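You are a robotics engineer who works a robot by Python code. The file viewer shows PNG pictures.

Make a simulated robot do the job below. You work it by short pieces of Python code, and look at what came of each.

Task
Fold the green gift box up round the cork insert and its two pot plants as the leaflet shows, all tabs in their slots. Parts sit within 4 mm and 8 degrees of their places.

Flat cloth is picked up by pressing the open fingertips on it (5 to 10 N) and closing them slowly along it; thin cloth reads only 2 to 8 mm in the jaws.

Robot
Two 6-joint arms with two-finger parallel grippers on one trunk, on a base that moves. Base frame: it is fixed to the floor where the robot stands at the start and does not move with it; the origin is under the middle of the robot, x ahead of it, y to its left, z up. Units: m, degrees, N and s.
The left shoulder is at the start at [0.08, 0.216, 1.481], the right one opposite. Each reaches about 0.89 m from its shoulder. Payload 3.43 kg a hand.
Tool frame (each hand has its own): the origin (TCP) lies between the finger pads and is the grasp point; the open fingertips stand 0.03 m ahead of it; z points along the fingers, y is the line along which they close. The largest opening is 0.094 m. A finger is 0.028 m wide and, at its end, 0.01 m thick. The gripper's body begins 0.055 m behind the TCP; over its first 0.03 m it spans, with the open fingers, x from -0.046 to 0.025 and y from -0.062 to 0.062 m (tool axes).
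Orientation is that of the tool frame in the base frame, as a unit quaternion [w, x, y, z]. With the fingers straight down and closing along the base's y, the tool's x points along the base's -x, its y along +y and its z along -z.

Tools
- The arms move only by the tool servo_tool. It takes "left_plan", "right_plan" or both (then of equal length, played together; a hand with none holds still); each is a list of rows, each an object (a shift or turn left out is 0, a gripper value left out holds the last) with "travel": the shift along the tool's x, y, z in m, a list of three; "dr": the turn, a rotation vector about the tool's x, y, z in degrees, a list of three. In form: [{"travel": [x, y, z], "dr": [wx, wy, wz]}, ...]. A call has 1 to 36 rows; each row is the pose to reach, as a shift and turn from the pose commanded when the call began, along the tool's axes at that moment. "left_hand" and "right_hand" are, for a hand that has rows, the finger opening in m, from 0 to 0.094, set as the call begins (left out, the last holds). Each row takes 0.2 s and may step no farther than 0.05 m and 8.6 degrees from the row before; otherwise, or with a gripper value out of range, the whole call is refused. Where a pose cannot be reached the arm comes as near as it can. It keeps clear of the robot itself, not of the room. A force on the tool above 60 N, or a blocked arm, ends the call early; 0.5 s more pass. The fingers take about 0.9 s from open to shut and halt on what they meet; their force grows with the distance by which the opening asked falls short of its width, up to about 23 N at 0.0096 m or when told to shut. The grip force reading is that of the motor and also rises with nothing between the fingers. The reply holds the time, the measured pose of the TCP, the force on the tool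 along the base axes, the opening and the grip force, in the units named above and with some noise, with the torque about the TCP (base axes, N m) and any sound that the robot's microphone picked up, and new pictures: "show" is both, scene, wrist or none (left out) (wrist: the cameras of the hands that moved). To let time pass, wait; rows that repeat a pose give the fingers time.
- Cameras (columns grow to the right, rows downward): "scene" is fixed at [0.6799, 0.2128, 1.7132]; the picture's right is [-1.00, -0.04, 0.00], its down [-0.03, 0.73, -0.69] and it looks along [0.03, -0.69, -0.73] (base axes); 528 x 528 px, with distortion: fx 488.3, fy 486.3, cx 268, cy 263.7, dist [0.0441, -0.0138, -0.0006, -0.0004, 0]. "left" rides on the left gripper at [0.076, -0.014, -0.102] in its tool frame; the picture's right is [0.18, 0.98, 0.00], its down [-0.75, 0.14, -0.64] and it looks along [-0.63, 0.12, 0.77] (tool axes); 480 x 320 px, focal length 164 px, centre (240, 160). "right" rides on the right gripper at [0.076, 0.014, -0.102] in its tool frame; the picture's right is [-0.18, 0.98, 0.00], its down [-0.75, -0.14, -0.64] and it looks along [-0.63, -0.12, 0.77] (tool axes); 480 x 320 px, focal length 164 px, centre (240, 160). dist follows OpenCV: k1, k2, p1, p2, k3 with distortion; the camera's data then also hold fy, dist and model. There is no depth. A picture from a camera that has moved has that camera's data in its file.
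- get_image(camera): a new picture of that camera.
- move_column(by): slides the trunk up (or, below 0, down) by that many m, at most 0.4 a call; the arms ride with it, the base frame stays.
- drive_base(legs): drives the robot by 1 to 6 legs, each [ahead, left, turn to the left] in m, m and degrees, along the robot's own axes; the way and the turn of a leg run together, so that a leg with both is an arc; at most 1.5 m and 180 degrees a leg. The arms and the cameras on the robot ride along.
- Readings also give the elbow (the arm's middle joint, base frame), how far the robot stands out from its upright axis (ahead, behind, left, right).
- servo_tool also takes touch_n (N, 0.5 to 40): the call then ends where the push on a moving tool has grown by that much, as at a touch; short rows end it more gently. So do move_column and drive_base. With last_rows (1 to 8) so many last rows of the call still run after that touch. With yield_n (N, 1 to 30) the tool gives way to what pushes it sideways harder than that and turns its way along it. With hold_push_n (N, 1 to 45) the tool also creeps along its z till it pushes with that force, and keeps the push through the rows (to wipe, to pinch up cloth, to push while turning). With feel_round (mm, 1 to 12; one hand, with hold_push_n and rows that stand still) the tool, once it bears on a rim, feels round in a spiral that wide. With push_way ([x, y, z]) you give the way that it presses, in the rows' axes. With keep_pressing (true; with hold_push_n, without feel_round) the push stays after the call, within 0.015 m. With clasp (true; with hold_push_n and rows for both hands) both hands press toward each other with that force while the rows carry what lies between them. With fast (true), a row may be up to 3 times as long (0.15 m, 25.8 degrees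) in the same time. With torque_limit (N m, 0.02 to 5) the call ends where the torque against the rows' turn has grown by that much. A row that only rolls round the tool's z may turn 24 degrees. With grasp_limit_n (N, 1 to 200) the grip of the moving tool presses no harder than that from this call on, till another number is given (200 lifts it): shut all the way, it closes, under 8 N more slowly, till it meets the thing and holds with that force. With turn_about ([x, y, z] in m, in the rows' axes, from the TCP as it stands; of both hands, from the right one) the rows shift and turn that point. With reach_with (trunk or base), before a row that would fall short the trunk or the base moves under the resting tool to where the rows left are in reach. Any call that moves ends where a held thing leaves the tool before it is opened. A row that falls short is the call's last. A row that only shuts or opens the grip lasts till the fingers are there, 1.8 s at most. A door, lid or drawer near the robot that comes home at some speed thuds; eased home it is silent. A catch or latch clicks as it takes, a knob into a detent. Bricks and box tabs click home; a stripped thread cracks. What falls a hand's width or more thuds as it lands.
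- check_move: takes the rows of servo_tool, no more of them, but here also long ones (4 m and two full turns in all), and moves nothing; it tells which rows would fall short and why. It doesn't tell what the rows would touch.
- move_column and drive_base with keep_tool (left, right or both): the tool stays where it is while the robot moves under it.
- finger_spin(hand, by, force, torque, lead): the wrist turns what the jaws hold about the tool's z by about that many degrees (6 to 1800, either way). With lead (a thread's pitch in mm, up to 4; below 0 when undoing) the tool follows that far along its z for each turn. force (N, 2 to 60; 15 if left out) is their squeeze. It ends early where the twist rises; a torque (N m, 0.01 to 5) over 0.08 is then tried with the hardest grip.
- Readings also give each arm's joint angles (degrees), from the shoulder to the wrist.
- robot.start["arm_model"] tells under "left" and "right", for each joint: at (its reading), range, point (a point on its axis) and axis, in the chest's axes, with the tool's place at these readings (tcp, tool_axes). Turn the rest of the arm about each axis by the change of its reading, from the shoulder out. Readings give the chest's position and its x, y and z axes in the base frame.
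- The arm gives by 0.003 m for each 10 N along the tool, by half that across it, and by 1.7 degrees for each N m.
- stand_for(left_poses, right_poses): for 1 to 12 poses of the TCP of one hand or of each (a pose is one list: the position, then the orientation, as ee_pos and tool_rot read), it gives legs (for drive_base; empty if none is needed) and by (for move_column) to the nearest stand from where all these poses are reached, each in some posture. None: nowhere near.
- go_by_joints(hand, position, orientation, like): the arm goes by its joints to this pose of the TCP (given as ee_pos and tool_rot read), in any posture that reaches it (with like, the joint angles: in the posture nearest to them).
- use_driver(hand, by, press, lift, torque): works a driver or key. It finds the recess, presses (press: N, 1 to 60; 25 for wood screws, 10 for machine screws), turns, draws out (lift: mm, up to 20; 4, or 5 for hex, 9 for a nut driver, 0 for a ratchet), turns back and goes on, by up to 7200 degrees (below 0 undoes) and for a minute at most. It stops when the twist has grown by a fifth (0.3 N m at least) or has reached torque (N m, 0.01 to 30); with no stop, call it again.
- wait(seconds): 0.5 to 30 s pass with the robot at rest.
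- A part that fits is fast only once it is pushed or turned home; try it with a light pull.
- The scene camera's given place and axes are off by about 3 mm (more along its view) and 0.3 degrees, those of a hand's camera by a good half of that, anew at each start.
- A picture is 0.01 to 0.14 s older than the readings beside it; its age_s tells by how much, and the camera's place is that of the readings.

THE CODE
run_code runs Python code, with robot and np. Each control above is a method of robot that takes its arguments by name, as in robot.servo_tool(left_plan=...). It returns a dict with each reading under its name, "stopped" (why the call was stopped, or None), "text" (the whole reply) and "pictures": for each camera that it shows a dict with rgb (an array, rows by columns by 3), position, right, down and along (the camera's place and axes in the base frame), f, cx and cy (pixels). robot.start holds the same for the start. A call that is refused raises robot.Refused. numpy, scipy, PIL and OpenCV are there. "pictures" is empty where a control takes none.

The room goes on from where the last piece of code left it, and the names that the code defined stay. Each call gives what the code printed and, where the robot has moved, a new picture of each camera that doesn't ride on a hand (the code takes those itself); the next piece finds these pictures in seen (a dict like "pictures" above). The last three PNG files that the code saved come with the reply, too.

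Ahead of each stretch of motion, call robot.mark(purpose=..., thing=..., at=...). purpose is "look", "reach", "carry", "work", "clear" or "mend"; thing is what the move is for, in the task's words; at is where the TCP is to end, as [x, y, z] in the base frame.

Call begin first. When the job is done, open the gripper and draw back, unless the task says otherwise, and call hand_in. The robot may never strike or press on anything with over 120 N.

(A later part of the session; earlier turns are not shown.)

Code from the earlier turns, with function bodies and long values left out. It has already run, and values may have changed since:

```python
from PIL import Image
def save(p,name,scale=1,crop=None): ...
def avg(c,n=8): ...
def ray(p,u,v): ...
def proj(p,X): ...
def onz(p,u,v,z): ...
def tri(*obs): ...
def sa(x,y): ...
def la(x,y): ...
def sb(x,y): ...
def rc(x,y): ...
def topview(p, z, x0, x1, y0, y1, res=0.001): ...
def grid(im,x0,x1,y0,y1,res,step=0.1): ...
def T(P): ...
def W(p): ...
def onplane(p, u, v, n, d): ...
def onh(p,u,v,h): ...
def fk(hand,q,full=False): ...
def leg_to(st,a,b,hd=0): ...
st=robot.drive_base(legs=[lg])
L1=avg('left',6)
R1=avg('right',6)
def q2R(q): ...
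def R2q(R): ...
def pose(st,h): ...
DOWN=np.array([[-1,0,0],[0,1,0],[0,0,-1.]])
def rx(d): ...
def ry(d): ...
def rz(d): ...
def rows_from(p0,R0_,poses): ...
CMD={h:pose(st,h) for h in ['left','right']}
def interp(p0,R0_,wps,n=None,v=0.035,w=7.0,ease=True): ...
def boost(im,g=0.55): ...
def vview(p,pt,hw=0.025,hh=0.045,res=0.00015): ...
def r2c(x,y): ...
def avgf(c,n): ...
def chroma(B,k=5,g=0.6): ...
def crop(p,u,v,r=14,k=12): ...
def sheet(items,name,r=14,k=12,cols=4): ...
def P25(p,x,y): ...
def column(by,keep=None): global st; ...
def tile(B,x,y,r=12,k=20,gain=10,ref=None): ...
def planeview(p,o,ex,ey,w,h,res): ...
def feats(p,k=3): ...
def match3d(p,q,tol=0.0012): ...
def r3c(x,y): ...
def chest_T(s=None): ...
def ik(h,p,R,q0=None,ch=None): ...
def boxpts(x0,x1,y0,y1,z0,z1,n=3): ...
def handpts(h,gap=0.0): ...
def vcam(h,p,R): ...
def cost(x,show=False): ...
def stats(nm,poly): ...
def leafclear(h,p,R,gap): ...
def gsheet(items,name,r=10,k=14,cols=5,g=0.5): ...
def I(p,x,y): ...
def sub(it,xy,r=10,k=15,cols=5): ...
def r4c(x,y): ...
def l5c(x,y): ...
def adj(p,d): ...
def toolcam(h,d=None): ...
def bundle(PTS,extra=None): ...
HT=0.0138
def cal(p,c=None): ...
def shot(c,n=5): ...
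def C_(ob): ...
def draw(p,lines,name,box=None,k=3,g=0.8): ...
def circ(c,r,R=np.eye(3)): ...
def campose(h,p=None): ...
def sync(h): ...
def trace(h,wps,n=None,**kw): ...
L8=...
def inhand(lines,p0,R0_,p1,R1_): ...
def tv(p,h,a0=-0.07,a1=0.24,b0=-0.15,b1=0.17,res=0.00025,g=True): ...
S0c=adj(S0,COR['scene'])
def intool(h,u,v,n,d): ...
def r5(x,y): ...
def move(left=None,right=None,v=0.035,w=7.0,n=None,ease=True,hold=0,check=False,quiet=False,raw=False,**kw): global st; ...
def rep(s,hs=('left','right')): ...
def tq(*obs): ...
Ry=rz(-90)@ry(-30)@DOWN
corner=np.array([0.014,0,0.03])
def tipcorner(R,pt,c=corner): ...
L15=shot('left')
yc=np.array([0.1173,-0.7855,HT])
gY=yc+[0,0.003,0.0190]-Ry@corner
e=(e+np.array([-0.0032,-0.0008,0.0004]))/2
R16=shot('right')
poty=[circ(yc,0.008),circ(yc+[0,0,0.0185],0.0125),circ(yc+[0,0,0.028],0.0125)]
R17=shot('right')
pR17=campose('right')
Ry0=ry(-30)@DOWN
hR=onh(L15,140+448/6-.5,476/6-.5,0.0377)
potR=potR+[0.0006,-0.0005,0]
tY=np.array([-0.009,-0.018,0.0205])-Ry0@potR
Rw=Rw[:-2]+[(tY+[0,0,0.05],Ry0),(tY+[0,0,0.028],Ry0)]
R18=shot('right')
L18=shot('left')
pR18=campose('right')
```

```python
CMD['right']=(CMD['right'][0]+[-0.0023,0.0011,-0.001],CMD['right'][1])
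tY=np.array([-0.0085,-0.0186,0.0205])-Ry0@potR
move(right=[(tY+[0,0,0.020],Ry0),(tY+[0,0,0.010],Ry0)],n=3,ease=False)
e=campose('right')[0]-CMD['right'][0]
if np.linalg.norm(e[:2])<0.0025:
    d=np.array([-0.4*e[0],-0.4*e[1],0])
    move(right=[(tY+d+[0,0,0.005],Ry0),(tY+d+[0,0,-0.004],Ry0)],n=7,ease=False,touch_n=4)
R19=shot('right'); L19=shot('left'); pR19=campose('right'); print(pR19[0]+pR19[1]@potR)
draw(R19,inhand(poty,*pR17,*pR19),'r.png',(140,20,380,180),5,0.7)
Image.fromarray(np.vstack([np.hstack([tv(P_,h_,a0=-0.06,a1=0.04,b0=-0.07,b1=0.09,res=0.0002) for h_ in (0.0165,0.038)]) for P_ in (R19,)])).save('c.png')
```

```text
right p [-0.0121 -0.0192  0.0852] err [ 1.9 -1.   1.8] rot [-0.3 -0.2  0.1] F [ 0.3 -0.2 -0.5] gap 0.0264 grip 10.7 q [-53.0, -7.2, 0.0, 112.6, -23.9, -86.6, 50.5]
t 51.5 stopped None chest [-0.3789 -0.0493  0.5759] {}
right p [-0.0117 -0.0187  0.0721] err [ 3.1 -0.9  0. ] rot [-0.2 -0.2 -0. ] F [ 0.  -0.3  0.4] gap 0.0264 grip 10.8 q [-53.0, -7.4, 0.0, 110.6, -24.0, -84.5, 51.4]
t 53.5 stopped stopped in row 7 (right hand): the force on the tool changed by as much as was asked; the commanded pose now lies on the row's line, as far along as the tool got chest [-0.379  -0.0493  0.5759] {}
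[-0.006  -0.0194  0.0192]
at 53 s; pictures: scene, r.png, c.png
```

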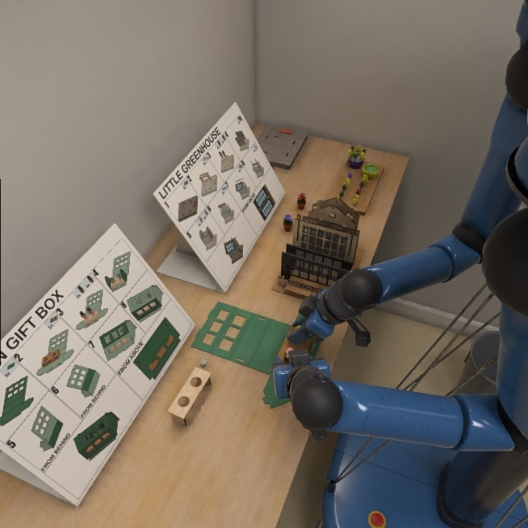

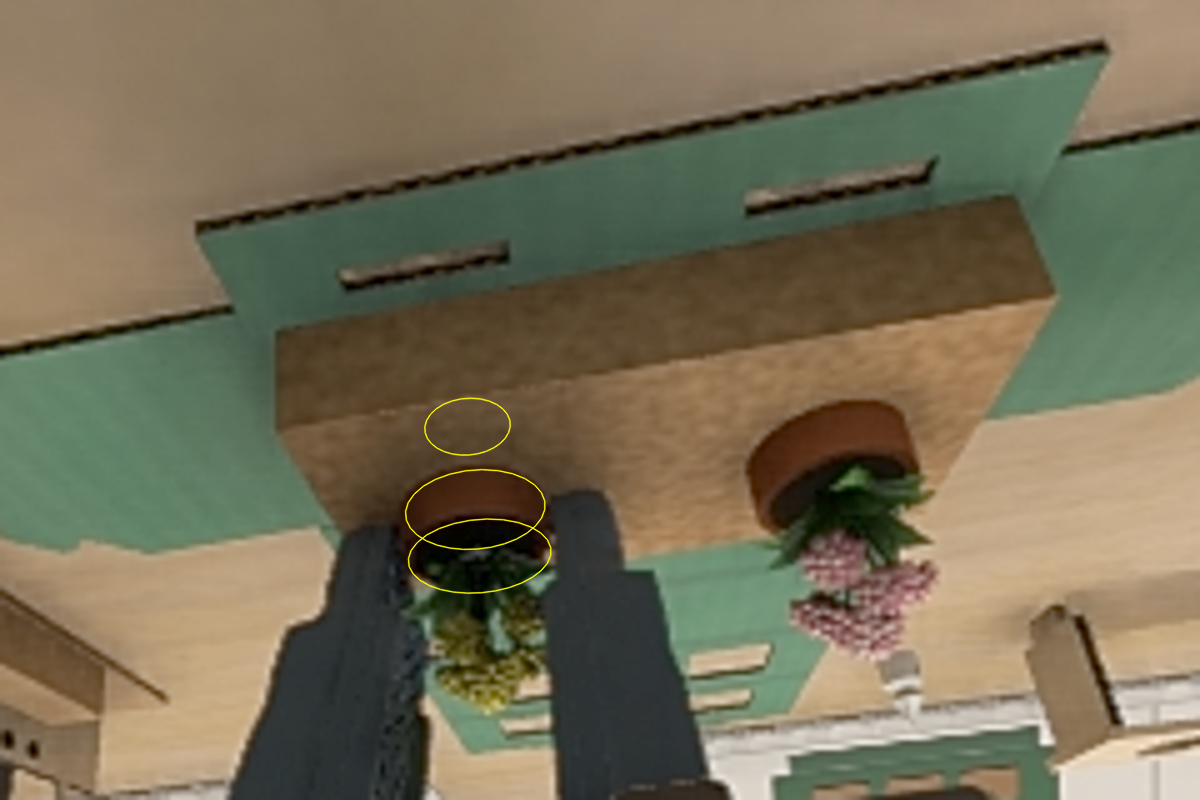

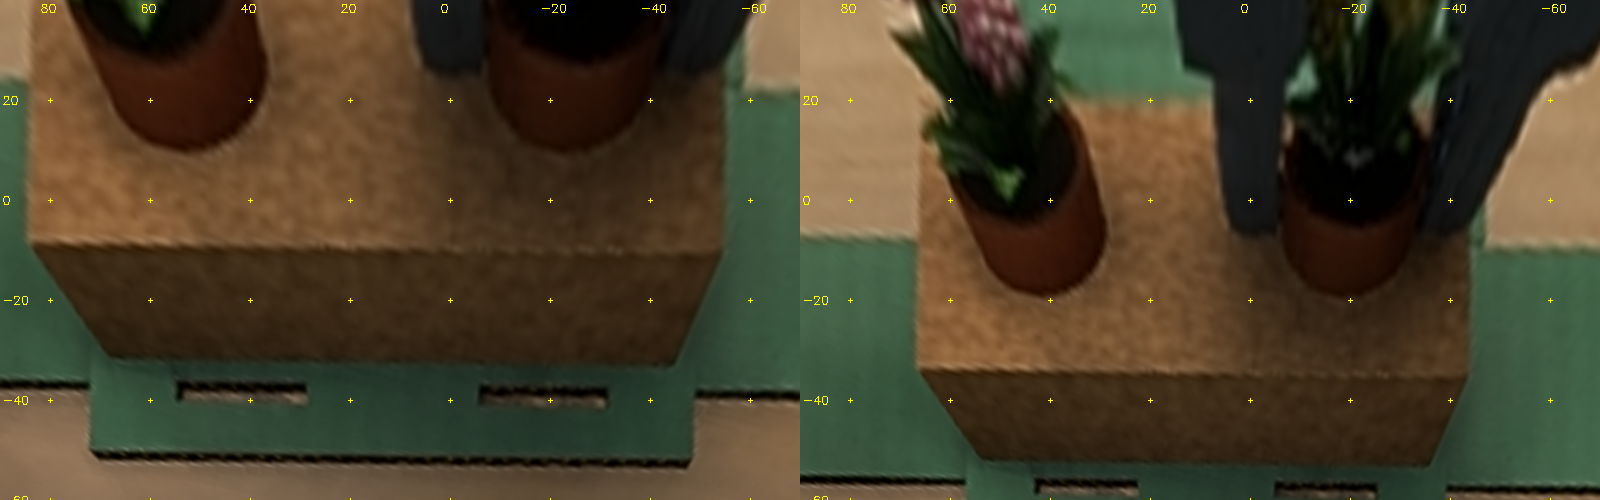

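```python
print('dark panel front top',tq(sb(547,803),P25(R1,1130,92),P25(L8['raw'],247,373)))
print('dark panel rear top',tq(sb(210,712),P25(R1,974,386),P25(L1,390,60)))
S19=shot('scene')
def boxl(x0,x1,y0,y1,z0,z1):
    L=[[[x0,y0,z],[x1,y0,z],[x1,y1,z],[x0,y1,z],[x0,y0,z]] for z in (z0,z1)]
    return L+[[[x,y,z0],[x,y,z1]] for x in (x0,x1) for y in (y0,y1)]
def handl(h,p,R):
    s=-1 if h=='left' else 1
    L=boxl(-.072,-.03,-.02,.02,-.125,-.08)+boxl(-.03,.03,-.06,.06,-.125,-.085)+boxl(0.065,0.105,s*.016-.02,s*.016+.02,-.133,-.093)
    return [[p+R@np.array(x) for x in l] for l in L]
a=draw(S19,handl('left',*campose('left'))+handl('right',*campose('right')),None,(255,255,395,445),5)
b=draw(S19,[],None,(255,255,395,445),5,0.6)
Image.fromarray(np.hstack([a,b])).save('a.png')
a=draw(S0c,handl('left',*pose(robot.start,'left')),None,(345,350,485,528),5)
b=draw(S0c,handl('right',*pose(robot.start,'right')),None,(420,170,528,348),5)
Image.fromarray(np.hstack([a,b])).save('b.png')
draw(L19,[],'c.png',(100,0,380,220),5,0.6);
```

```text
dark panel front top (array([-0.0669, -0.1892,  0.1027]), [0.002, 0.0019, 0.0028])
dark panel rear top (array([ 0.0987, -0.1909,  0.104 ]), [0.0009, 0.0007, 0.0014])
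at 53 s; pictures: a.png, b.png, c.png
```

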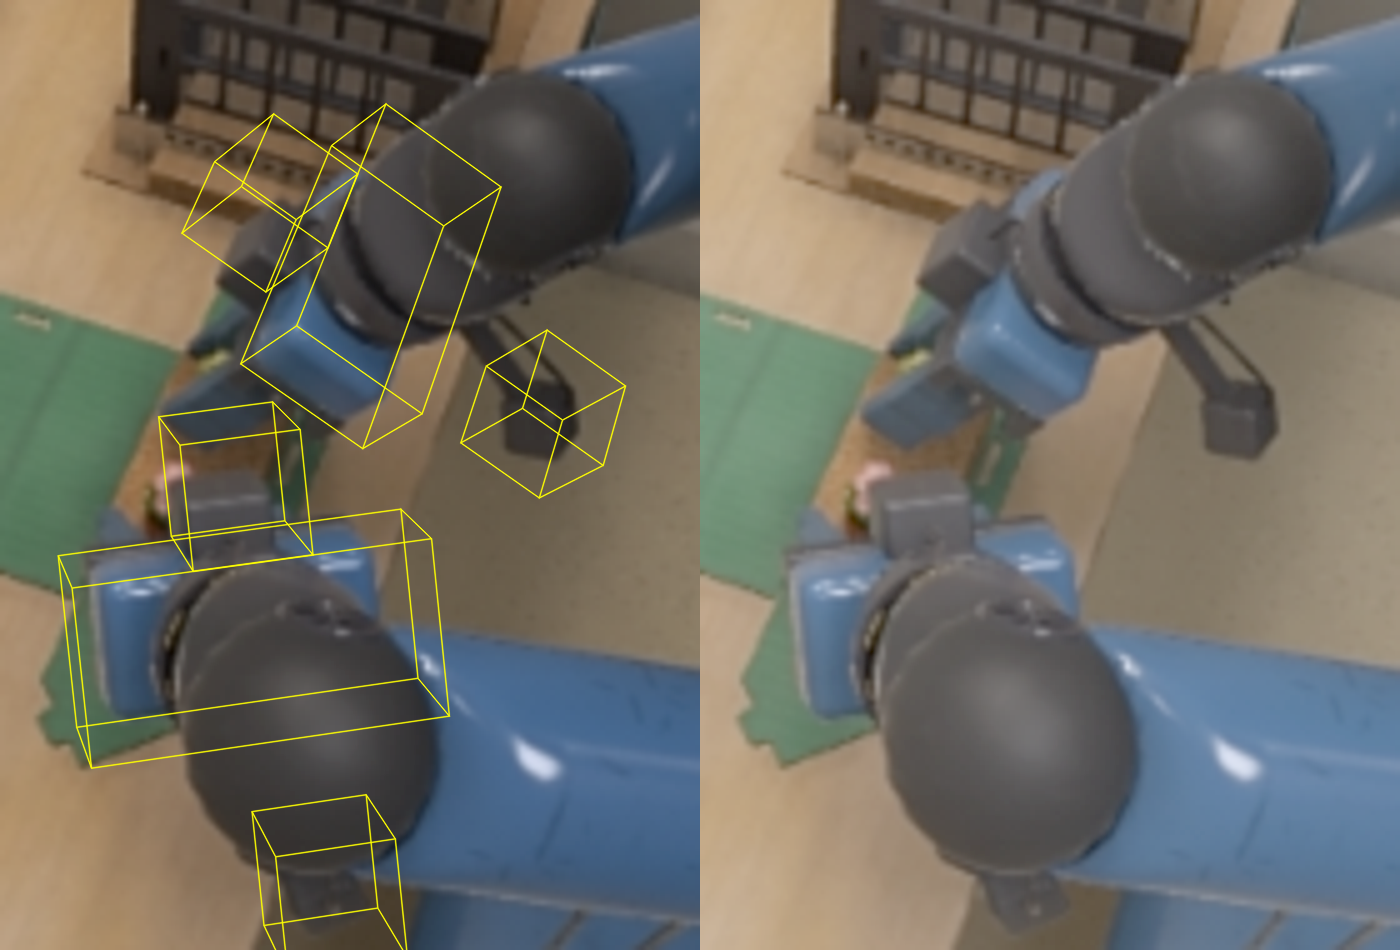

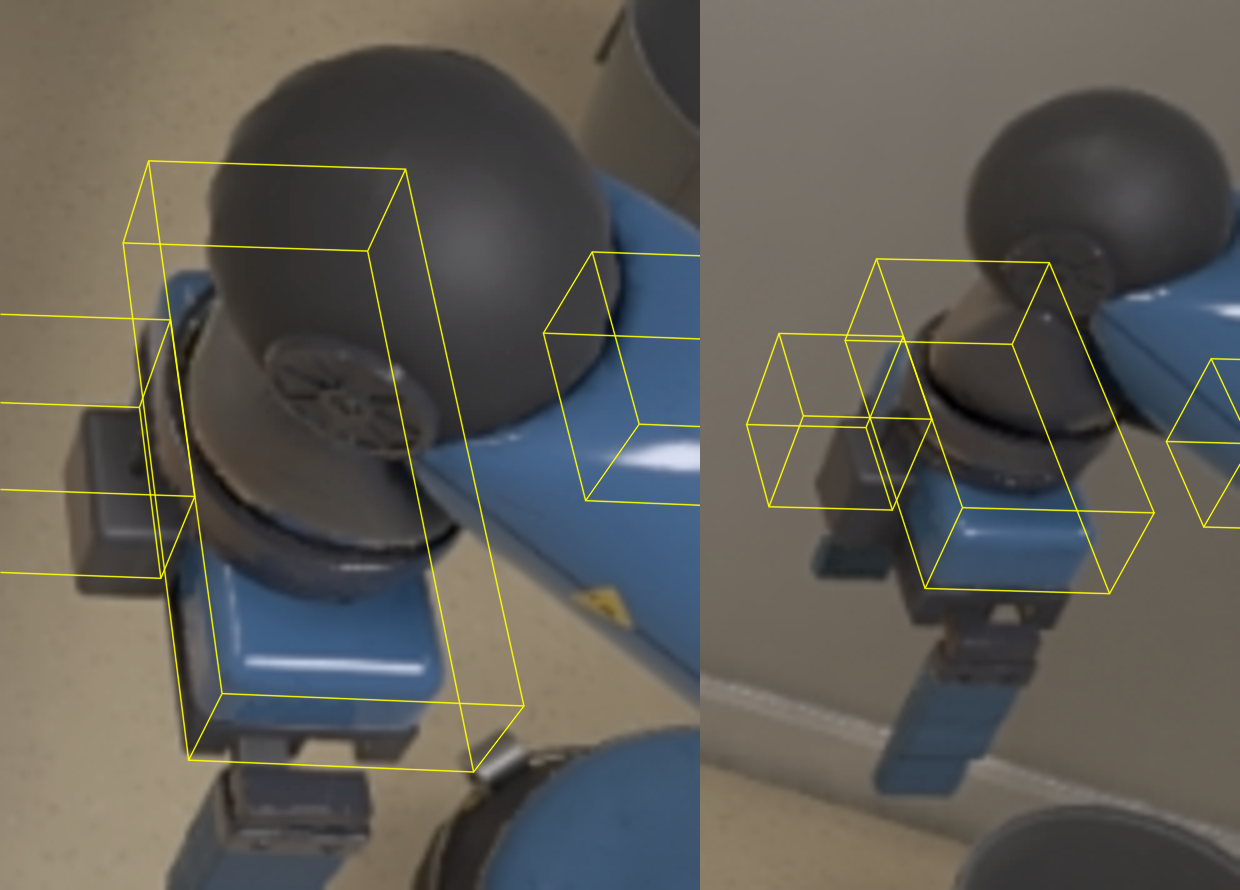

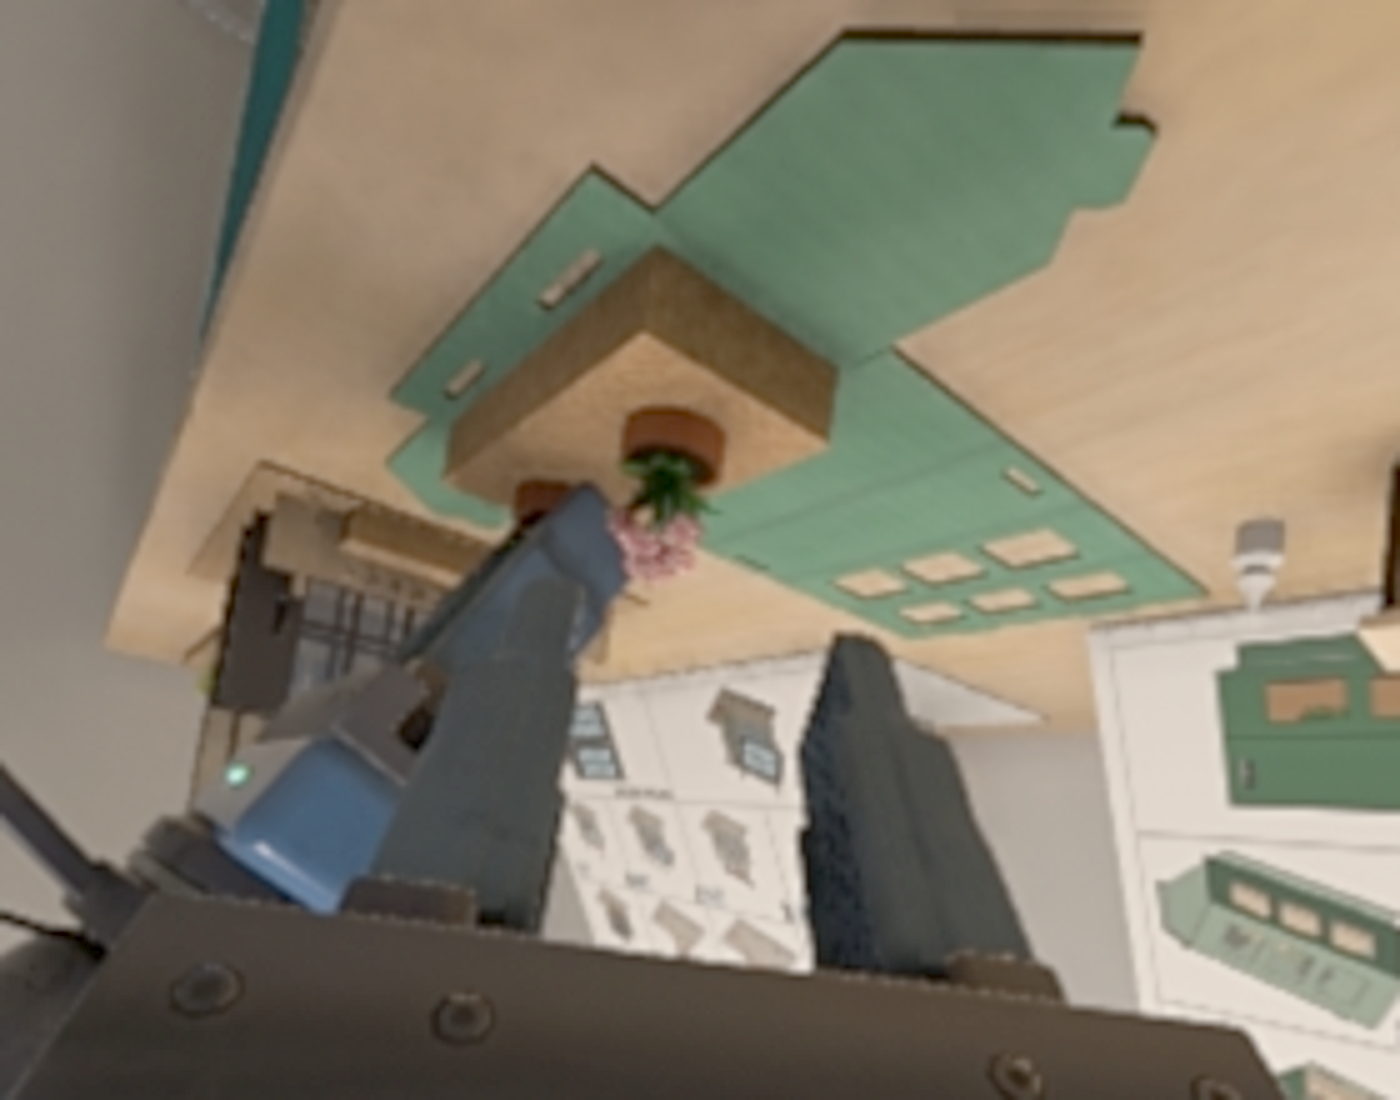

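```python
HT=0.015
CMD['right']=(CMD['right'][0]+[0.002,-0.0006,0],CMD['right'][1])
def handpts(h,gap=0.0):
    s=-1 if h=='left' else 1; g=gap/2; L=[]
    for sg in (-1,1):
        L+=[boxpts(-.014,.014,sg*g,sg*(g+.010),0.010,0.03,5),boxpts(-.015,.015,sg*g,sg*(g+.015),-0.055,0.010,7)]
    L+=[boxpts(-.025,.025,-.052,.052,-0.105,-0.055,7),boxpts(-.046,-.025,-.018,.018,-0.097,-0.06),[[0,0,-0.12,0.04],[0,0,-0.16,0.04],[0,0,-0.205,0.047],[0.083,s*0.016,-0.111,0.021],[0.055,s*0.01,-0.115,0.012]]]
    return np.vstack(L)
def hp_w(h,p,R,gap):
    hp=handpts(h,gap); return p+hp[:,:3]@R.T,hp[:,3]
from scipy.spatial.distance import cdist
def hands_clear(l,r,gl=0,gr=0):
    A,ra=hp_w('left',*l,gl); B,rb=hp_w('right',*r,gr); return (cdist(A,B)-ra[:,None]-rb[None]).min()
BO=np.array([-0.0080,0.0112,0.0]); BR=rz(-0.78)
def Bx(p): return BO+np.asarray(p,float)@BR.T
def pots_clear(h,p,R,gap):
    A,r=hp_w(h,p,R,gap); out=[]
    for s in (1,-1):
        c=Bx([0.001,s*0.03,0]); dr=np.maximum(0,np.hypot(*(A[:,:2]-c[:2]).T)-0.014); dz=np.maximum(0,A[:,2]-0.078); out.append((np.hypot(dr,dz)-r).min())
    return np.round(out,4)
Rh=rz(-30)@ry(-52)@DOWN; ph=tipcorner(Rh,[-0.028,0.008,0.0375]); print(pots_clear('left',ph,Rh,0))
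def gable_pose(side,th,lean,r,tip_h=HT,xq=0.005):
    # side -1 right, +1 left; the gable's shoulder stays at pad point (xq,0,0.029)
    R=BR@rx(side*lean)@rz(side*90)@DOWN
    t=np.radians(th); Q=Bx([0,side*(0.060+r*np.cos(t)),tip_h+0.001+r*np.sin(t)])
    return Q-R@np.array([xq,0,0.029]),R
for th,lean,r in [(0,0,0.049),(15,10,0.049),(35,12,0.046),(70,10,0.042),(100,10,0.042)]:
    g=gable_pose(-1,th,lean,r); print(th,g[0],g[1][:,2],g[1][:,0],round(hands_clear((ph,Rh),g,0,0.06),3),pots_clear('right',*g,0.06),np.round(ik('right',*g,q0=[-30,0,0,90,0,-90,120])[0]))
g0=gable_pose(-1,0,0,0.049); c0=CMD['right']
Rr=[c0]*3+interp(*c0,[(c0[0]-0.02*Ry0[:,2]+[0,0,0.03],Ry0),([-0.012,-0.06,0.125],rz(-30)@ry(-20)@DOWN),(g0[0]+[0,0,0.03],g0[1]),(g0[0]+[0,0,0.008],g0[1])],18)
Ll=[CMD['left']]*11+interp(*CMD['left'],[(ph-0.035*Rh[:,2]+[0,0,0.012],Rh),(ph+[0,0,0.005],Rh)],10)
print([round(hands_clear(l,r,0.02,0.074),3) for l,r in zip(Ll,Rr)]); print([pots_clear('left',*l,0).min() for l in Ll]); print([pots_clear('right',*l,0.04).min() for l in Rr])
move(Ll,Rr,raw=True,check=True)
```

```text
[0.0104 0.0003]
0 [-0.0096 -0.1028  0.045 ] [ 0.  0. -1.] [0.0136 0.9999 0.    ] 0.06 [0.071  0.0501] [ -29.   -4.    0.  107.    0. -103.  120.]
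15 [-0.0095 -0.096   0.0581] [-0.0024 -0.1736 -0.9848] [ 0.0134  0.9847 -0.1736] 0.047 [0.0581 0.0417] [ -35.    0.    0.  105.   -9. -111.  123.]
35 [-0.0093 -0.0853  0.0718] [-0.0028 -0.2079 -0.9781] [ 0.0133  0.9781 -0.2079] 0.044 [0.0651 0.0433] [ -37.    2.    0.  105.  -10. -114.  125.]
70 [-0.009  -0.063   0.0849] [-0.0024 -0.1736 -0.9848] [ 0.0134  0.9847 -0.1736] 0.036 [0.0797 0.0277] [ -39.    4.    0.  105.   -8. -115.  127.]
100 [-0.0087 -0.0414  0.0868] [-0.0024 -0.1736 -0.9848] [ 0.0134  0.9847 -0.1736] 0.016 [0.06   0.0165] [ -42.    6.    0.  103.   -8. -115.  129.]
[np.float64(0.037), np.float64(0.037), np.float64(0.037), np.float64(0.037), np.float64(0.037), np.float64(0.044), np.float64(0.053), np.float64(0.063), np.float64(0.074), np.float64(0.071), np.float64(0.068), np.float64(0.061), np.float64(0.051), np.float64(0.045), np.float64(0.041), np.float64(0.043), np.float64(0.051), np.float64(0.062), np.float64(0.071), np.float64(0.07), np.float64(0.06)]
[np.float64(0.0463), np.float64(0.0463), np.float64(0.0463), np.float64(0.0463), np.float64(0.0463), np.float64(0.0463), np.float64(0.0463), np.float64(0.0463), np.float64(0.0463), np.float64(0.0463), np.float64(0.0463), np.float64(0.042), np.float64(0.0343), np.float64(0.0275), np.float64(0.0214), np.float64(0.0174), np.float64(0.0161), np.float64(0.0189), np.float64(0.018), np.float64(0.0076), np.float64(0.0003)]
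[np.float64(0.0056), np.float64(0.0056), np.float64(0.0056), np.float64(0.0056), np.float64(0.0124), np.float64(0.0097), np.float64(0.0108), np.float64(0.0119), np.float64(0.013), np.float64(0.0138), np.float64(0.012), np.float64(0.0141), np.float64(0.0186), np.float64(0.0236), np.float64(0.0287), np.float64(0.034), np.float64(0.0401), np.float64(0.046), np.float64(0.0521), np.float64(0.0576), np.float64(0.0541)]
None every row is in reach
at 53 s; pictures: scene
```

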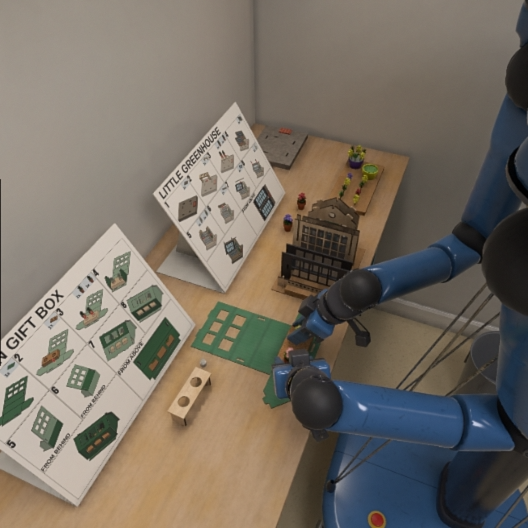

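```python
robot.mark(purpose='clear',thing='yellow pot plant',at=W(CMD['right'][0]+[0,0,0.06]).tolist())
move(right=[CMD['right']],n=1,right_hand=0.040,quiet=True)
column(0.06)
ph=tipcorner(Rh,[-0.029,0.0135,0.0375]); print(pots_clear('left',ph,Rh,0))
Rr=interp(*CMD['right'],[([-0.012,-0.065,0.125],rz(-30)@ry(-20)@DOWN),(g0[0]+[0,0,0.03],g0[1]),(g0[0]+[0,0,0.007],g0[1])],15)
Ll=interp(*CMD['left'],[([-0.06,0.085,0.14],rz(-45)@ry(-50)@DOWN),(ph-0.035*Rh[:,2]+[0,0,0.012],Rh),(ph+[0,0,0.006],Rh)],15,v=0.02)
cl=[round(float(hands_clear(l,r,0.02,0.074)),3) for l,r in zip(Ll,Rr)]; print(cl, min(pots_clear('right',*l,0.074).min() for l in Rr))
if min(cl)>0.015 and move(Ll,Rr,raw=True,check=True):
    robot.mark(purpose='reach',thing='right gable of the gift box',at=W(g0[0]).tolist())
    move(Ll,Rr,raw=True,left_hand=0.0,right_hand=0.072)
    R20=shot('right'); L20=shot('left')
    Image.fromarray(tv(R20,0.017,a0=-0.07,a1=0.05,b0=-0.15,b1=0.05,res=0.0002)).save('c.png'); draw(L20,[],'l.png',(60,0,380,200),4,0.7)
```

```text
left p [-0.0348  0.1075  0.1883] err [ 0.2 -0.4  0.9] rot [0.2 0.1 0.3] F [-0.5 -0.3 -0.7] gap 0.0424 grip 0.1 q [19.6, -24.1, 0.0, 127.3, 45.9, -91.7, -73.1]
right p [-0.0125 -0.018   0.1317] err [ 0.2  0.4 -0.4] rot [-0.3 -0.1  0.1] F [-0.1 -0.  -0.9] gap 0.0407 grip 0.1 q [-52.9, -7.4, 0.0, 110.4, -24.0, -84.5, 51.4]
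t 55.5 stopped None chest [-0.3782 -0.0489  0.6366] {}
[0.0065 0.005 ]
[0.039, 0.04, 0.044, 0.051, 0.043, 0.036, 0.033, 0.03, 0.031, 0.038, 0.049, 0.058, 0.066, 0.071, 0.063] 0.0128
None every row is in reach
left p [-0.0406  0.0232  0.0727] err [ 1.4  2.2 -0.3] rot [-0.1  0.2  0.4] F [-0.3 -0.1 -0.4] gap 0.0 grip 0.1 q [-28.7, -32.4, 0.0, 108.7, 2.4, -24.4, -2.8]
right p [-0.0057 -0.1044  0.0518] err [ 3.8 -1.6 -0.2] rot [ 0.1 -0.1  0.2] F [ 0.7 -0.3 -0.1] gap 0.0725 grip 0.1 q [-28.6, -3.6, 0.0, 97.4, 0.0, -93.8, 119.4]
t 59.1 stopped None chest [-0.3781 -0.0488  0.6366] {}
at 59 s; pictures: scene, c.png, l.png
```

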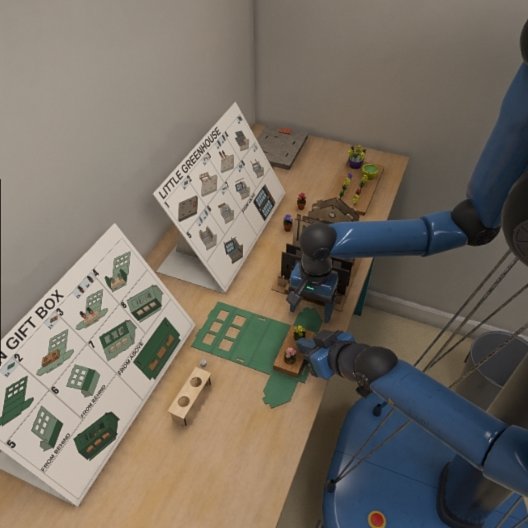

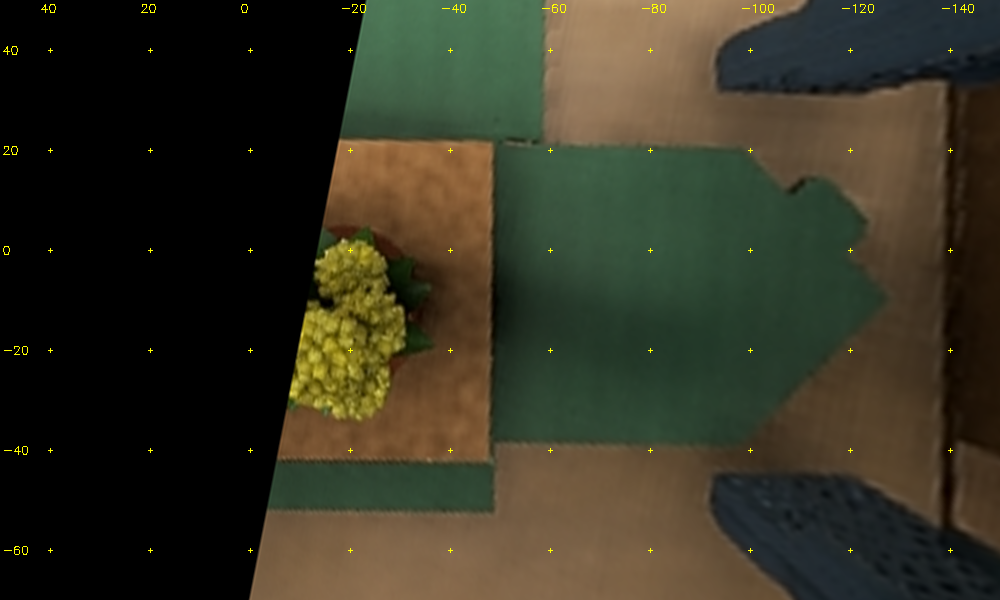

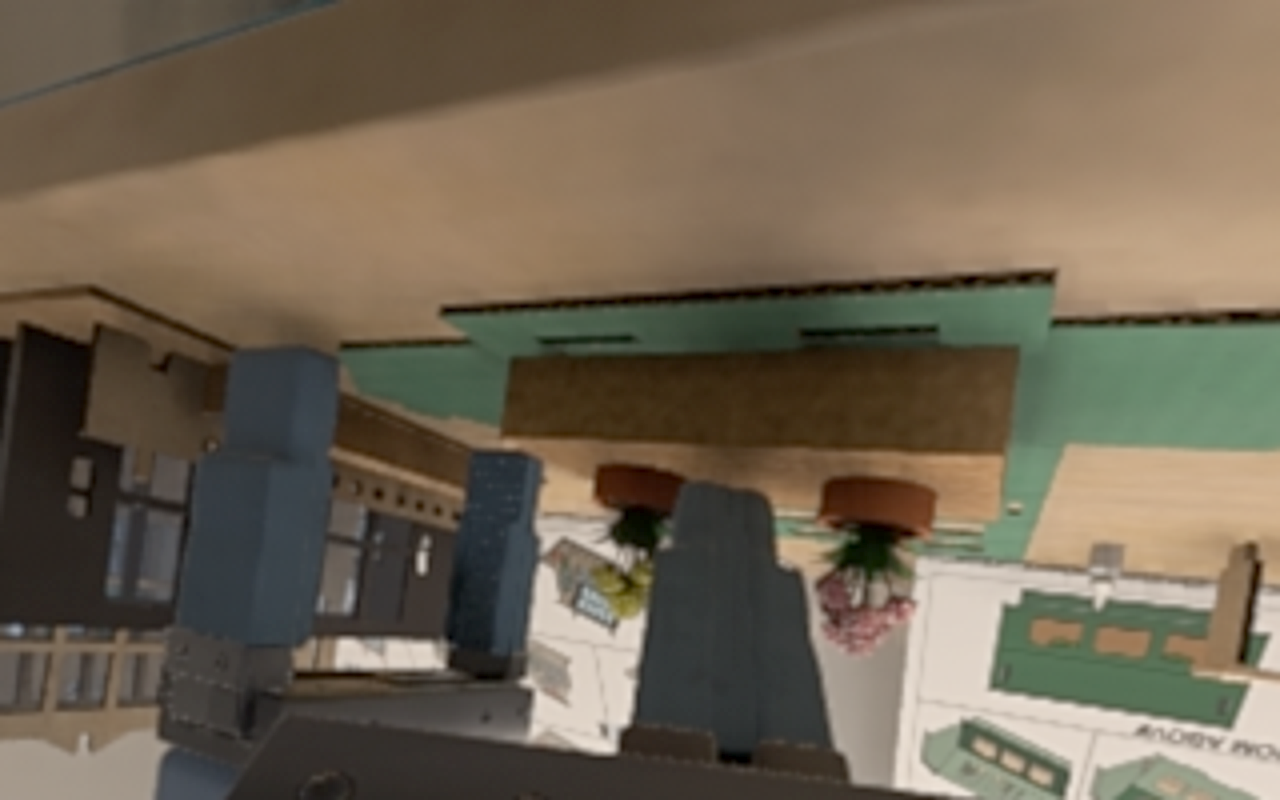

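```python
robot.mark(purpose='work',thing='cork insert (hold the box down)',at=W(ph).tolist())
CMD['left']=(CMD['left'][0]+[0.0006,0.001,0],CMD['left'][1])
move([(ph+[0,0,0.001],Rh),(ph+[0,0,-0.004],Rh)],n=5,ease=False,touch_n=3)
def press(h,N,way=[0,0,-1],rows=3):
    global st
    st=robot.servo_tool(**{h+'_plan':[{'travel':[0,0,0]}]*rows},hold_push_n=N,push_way=[float(x) for x in CMD[h][1].T@np.array(way,float)],keep_pressing=True)
    rep(st)
press('left',8)
print(st['text'][-500:])
```

```text
left p [-0.041   0.0192  0.0682] err [ 1.  -1.9  0.1] rot [0.  0.2 0.3] F [-0.1  0.9  0.7] gap 0.0 grip 0.0 q [-29.9, -32.0, 0.0, 107.4, 0.1, -23.5, 0.0]
t 60.5 stopped stopped in row 5 (left hand): the force on the tool changed by as much as was asked; the commanded pose now lies on the row's line, as far along as the tool got chest [-0.3778 -0.0489  0.6365] {}
left p [-0.0415  0.0184  0.0676] err [ 0.4 -2.8 -0.5] rot [-0.2 -0.3  0.3] Fm [ 0.  -0.1  6.5] gap 0.0 grip 0.0 q [-29.8, -31.9, 0.0, 107.0, 0.3, -22.7, -0.3]
right p [-0.0064 -0.1043  0.0529] err [ 3.1 -1.6  0.9] rot [ 0.  -0.1  0.2] Fm [ 0.2 -0.  -0.1] gap 0.0725 grip 0.0 q [-28.6, -3.6, 0.0, 97.4, 0.0, -93.7, 119.4]
t 61.5 stopped None chest [-0.3798 -0.0481  0.6361] {'left_still pressing with': 8}
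-0.02, -0.01, -0.01]
right_finger_gap: 0.0725
right_grasp_force: 0.0
right_joint angles: [-28.6, -3.6, 0.0, 97.4, 0.0, -93.7, 119.4]
right_elbow: [0.2837, -0.5383, 1.0583]
left joints allow a turn about the tool's z of: [170.0, -170.0]
trunk travel left (down, up): [-0.753, 0.087]
robot x, y, heading: [0.2659, -0.3112, -19.4]
stands out: [0.424, 0.377, 0.382, 0.352]
chest position: [0.2659, -0.3086, 1.4211]
chest axes: [[0.9438, -0.3307, 0.0004], [0.3307, 0.9438, 0.0001], [-0.0004, 0.0001, 1.0]]
at 61 s; pictures: scene
```

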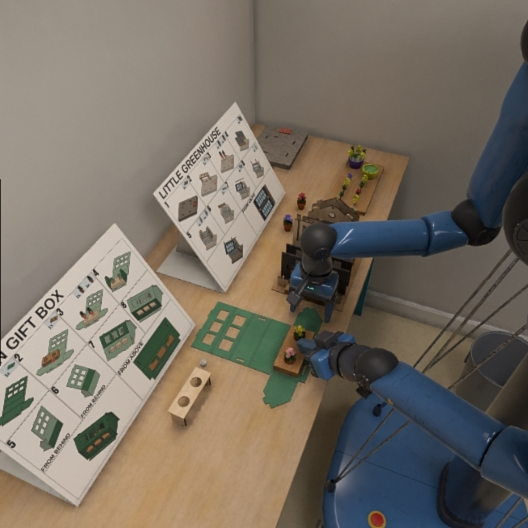

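```python
BO=np.array([-0.0075,0.0112,0.0])
g0=gable_pose(-1,0,0,0.0495)
CMD['right']=(CMD['right'][0]+[0.002,-0.001,0.0003],CMD['right'][1])
robot.mark(purpose='reach',thing='right gable of the gift box',at=W(g0[0]).tolist())
move(right=[(g0[0]+[0,0,0.003],g0[1]),(g0[0]+[0,0,-0.004],g0[1])],n=8,ease=False,touch_n=3)
R21=shot('right'); L21=shot('left')
Image.fromarray(tv(R21,0.017,a0=-0.07,a1=0.05,b0=-0.15,b1=0.05,res=0.0002)).save('c.png'); draw(L21,[],'l.png',(90,60,220,150),10,0.7);
```

```text
right p [-0.0076 -0.1038  0.0461] err [ 1.4 -0.5  0. ] rot [ 0.1 -0.1  0.3] F [0.5 0.3 1. ] gap 0.0725 grip 0.3 q [-28.8, -3.6, 0.0, 96.2, 0.0, -92.6, 119.6]
t 63.4 stopped stopped in row 7 (right hand): the force on the tool changed by as much as was asked; the commanded pose now lies on the row's line, as far along as the tool got chest [-0.3797 -0.0481  0.6361] {'left_still pressing with': 8}
at 63 s; pictures: scene, c.png, l.png
```

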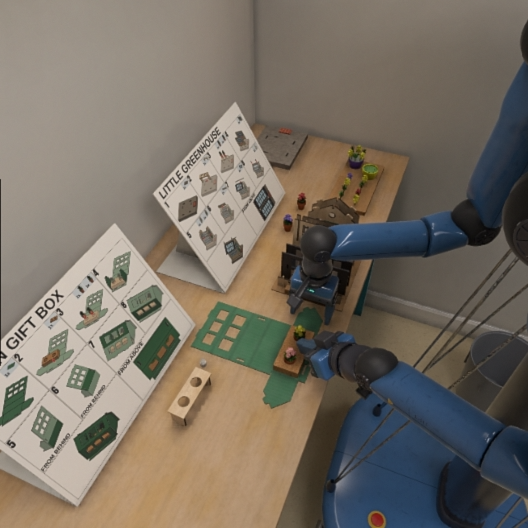

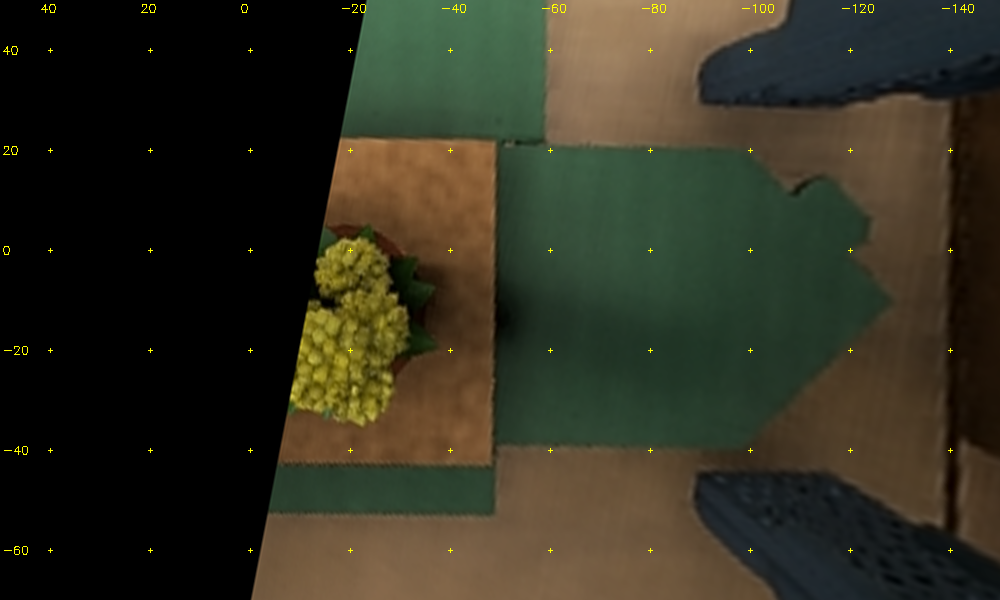

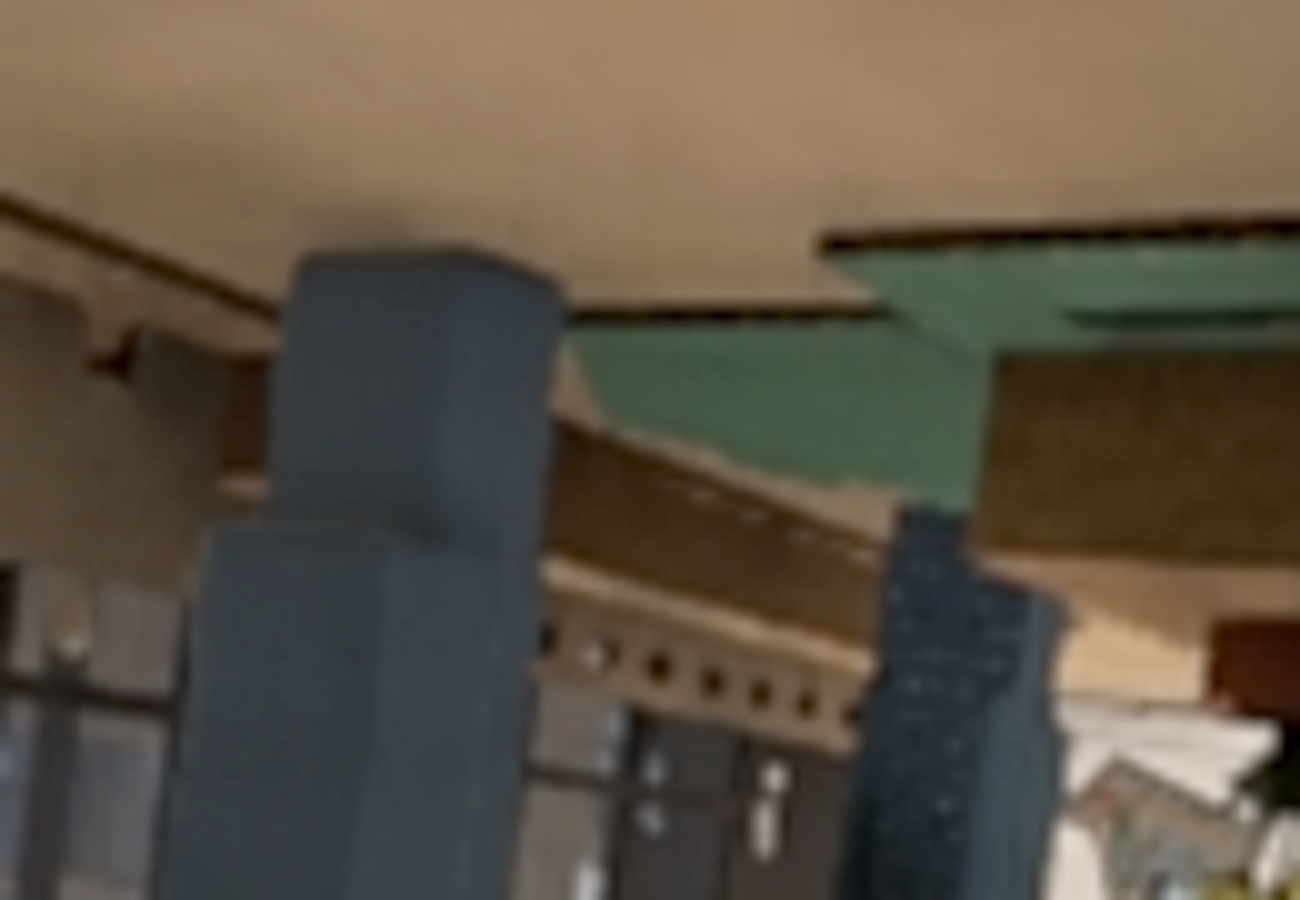

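```python
CMD['right']=(CMD['right'][0]+[0.0015,-0.0002,0.0],CMD['right'][1])
move(right=[(np.array([g0[0][0],g0[0][1],0.0454]),g0[1])],n=1,hold=4,right_hand=0.0,grasp_limit_n=5)
print(st['right_ft_torque'])
R22=shot('right'); L22=shot('left')
Image.fromarray(tv(R22,0.017,a0=-0.07,a1=0.05,b0=-0.15,b1=0.05,res=0.0002)).save('c.png'); draw(L22,[],'l.png',(90,60,220,150),10,0.7);
```

```text
right p [-0.0098 -0.1032  0.0449] err [-0.7  0.1 -0.5] rot [ 0.1 -0.   0.3] Fm [ 0.2 -0.7  3.1] gap 0.0593 grip 6.4 q [-29.0, -3.7, 0.0, 96.3, 0.0, -92.6, 119.8]
t 64.8 stopped None chest [-0.38   -0.0482  0.6361] {'left_still pressing with': 8}
[-0.04, -0.04, 0.0]
at 65 s; pictures: scene, c.png, l.png
```

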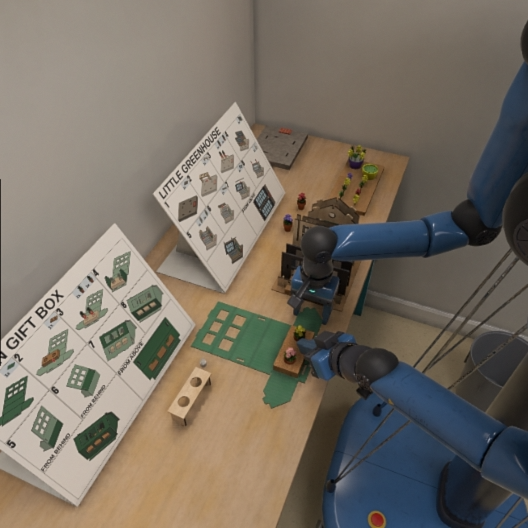

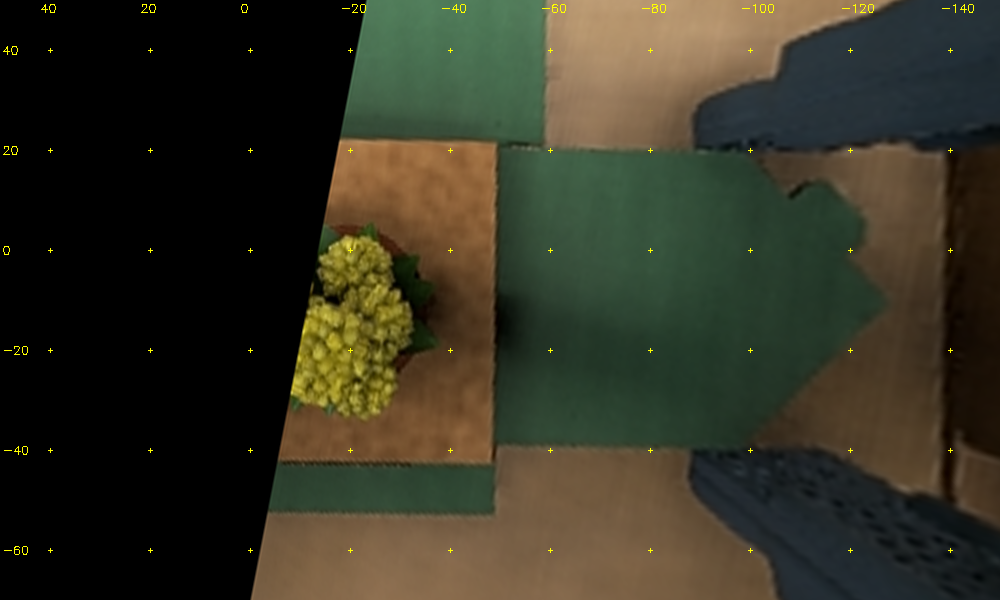

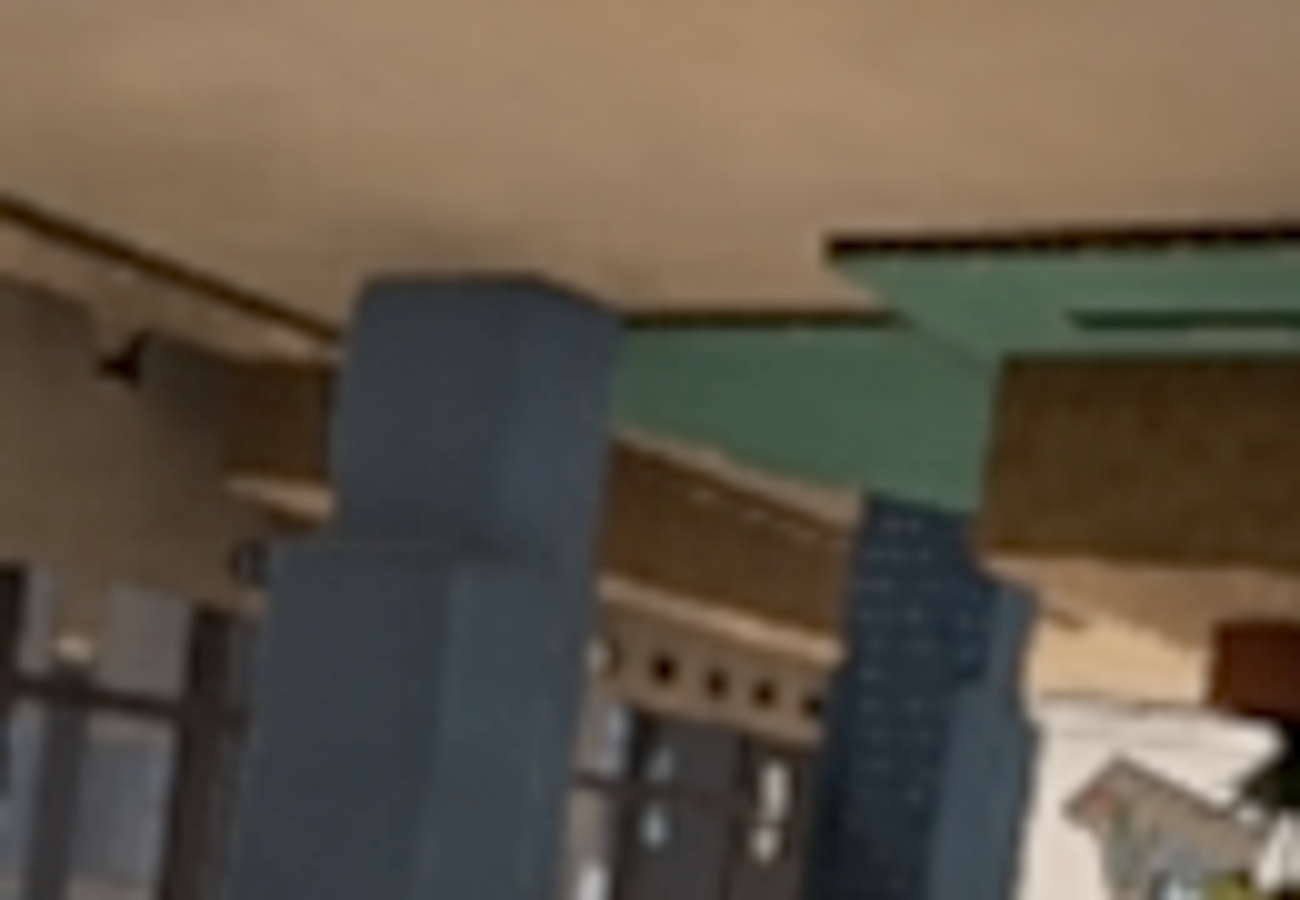

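```python
def gpath(side,ths,r0=0.0495):
    return [gable_pose(side,t,np.interp(t,[0,12,40,90],[0,8,8,0]),r0-np.interp(t,[15,70],[0,0.007]),HT+0.0005) for t in ths]
P_=gpath(-1,[2,6,12,18,24,30,35])
robot.mark(purpose='work',thing='right gable of the gift box',at=W(gpath(-1,[95])[0][0]).tolist())
move(right=P_,raw=True,hold=2)
print(st['right_ft_torque'],st.get('left_mean force'))
R23=shot('right'); L23=shot('left')
draw(R23,[],'r.png',(120,0,360,200),5,0.7); draw(L23,[],'l.png',(90,60,260,170),8,0.7);
```

```text
right p [-0.0104 -0.0887  0.073 ] err [-1.6 -0.5  0.1] rot [-0.2 -0.1 -0. ] Fm [ 0.7 -4.1  0.5] gap 0.0595 grip 4.1 q [-35.3, -0.3, 0.0, 97.2, -6.9, -101.6, 125.2]
t 66.7 stopped None chest [-0.3813 -0.0506  0.6356] {'left_still pressing with': 8}
[-0.15, 0.02, -0.01] [0.14, 0.32, 8.69]
at 67 s; pictures: scene, r.png, l.png
```

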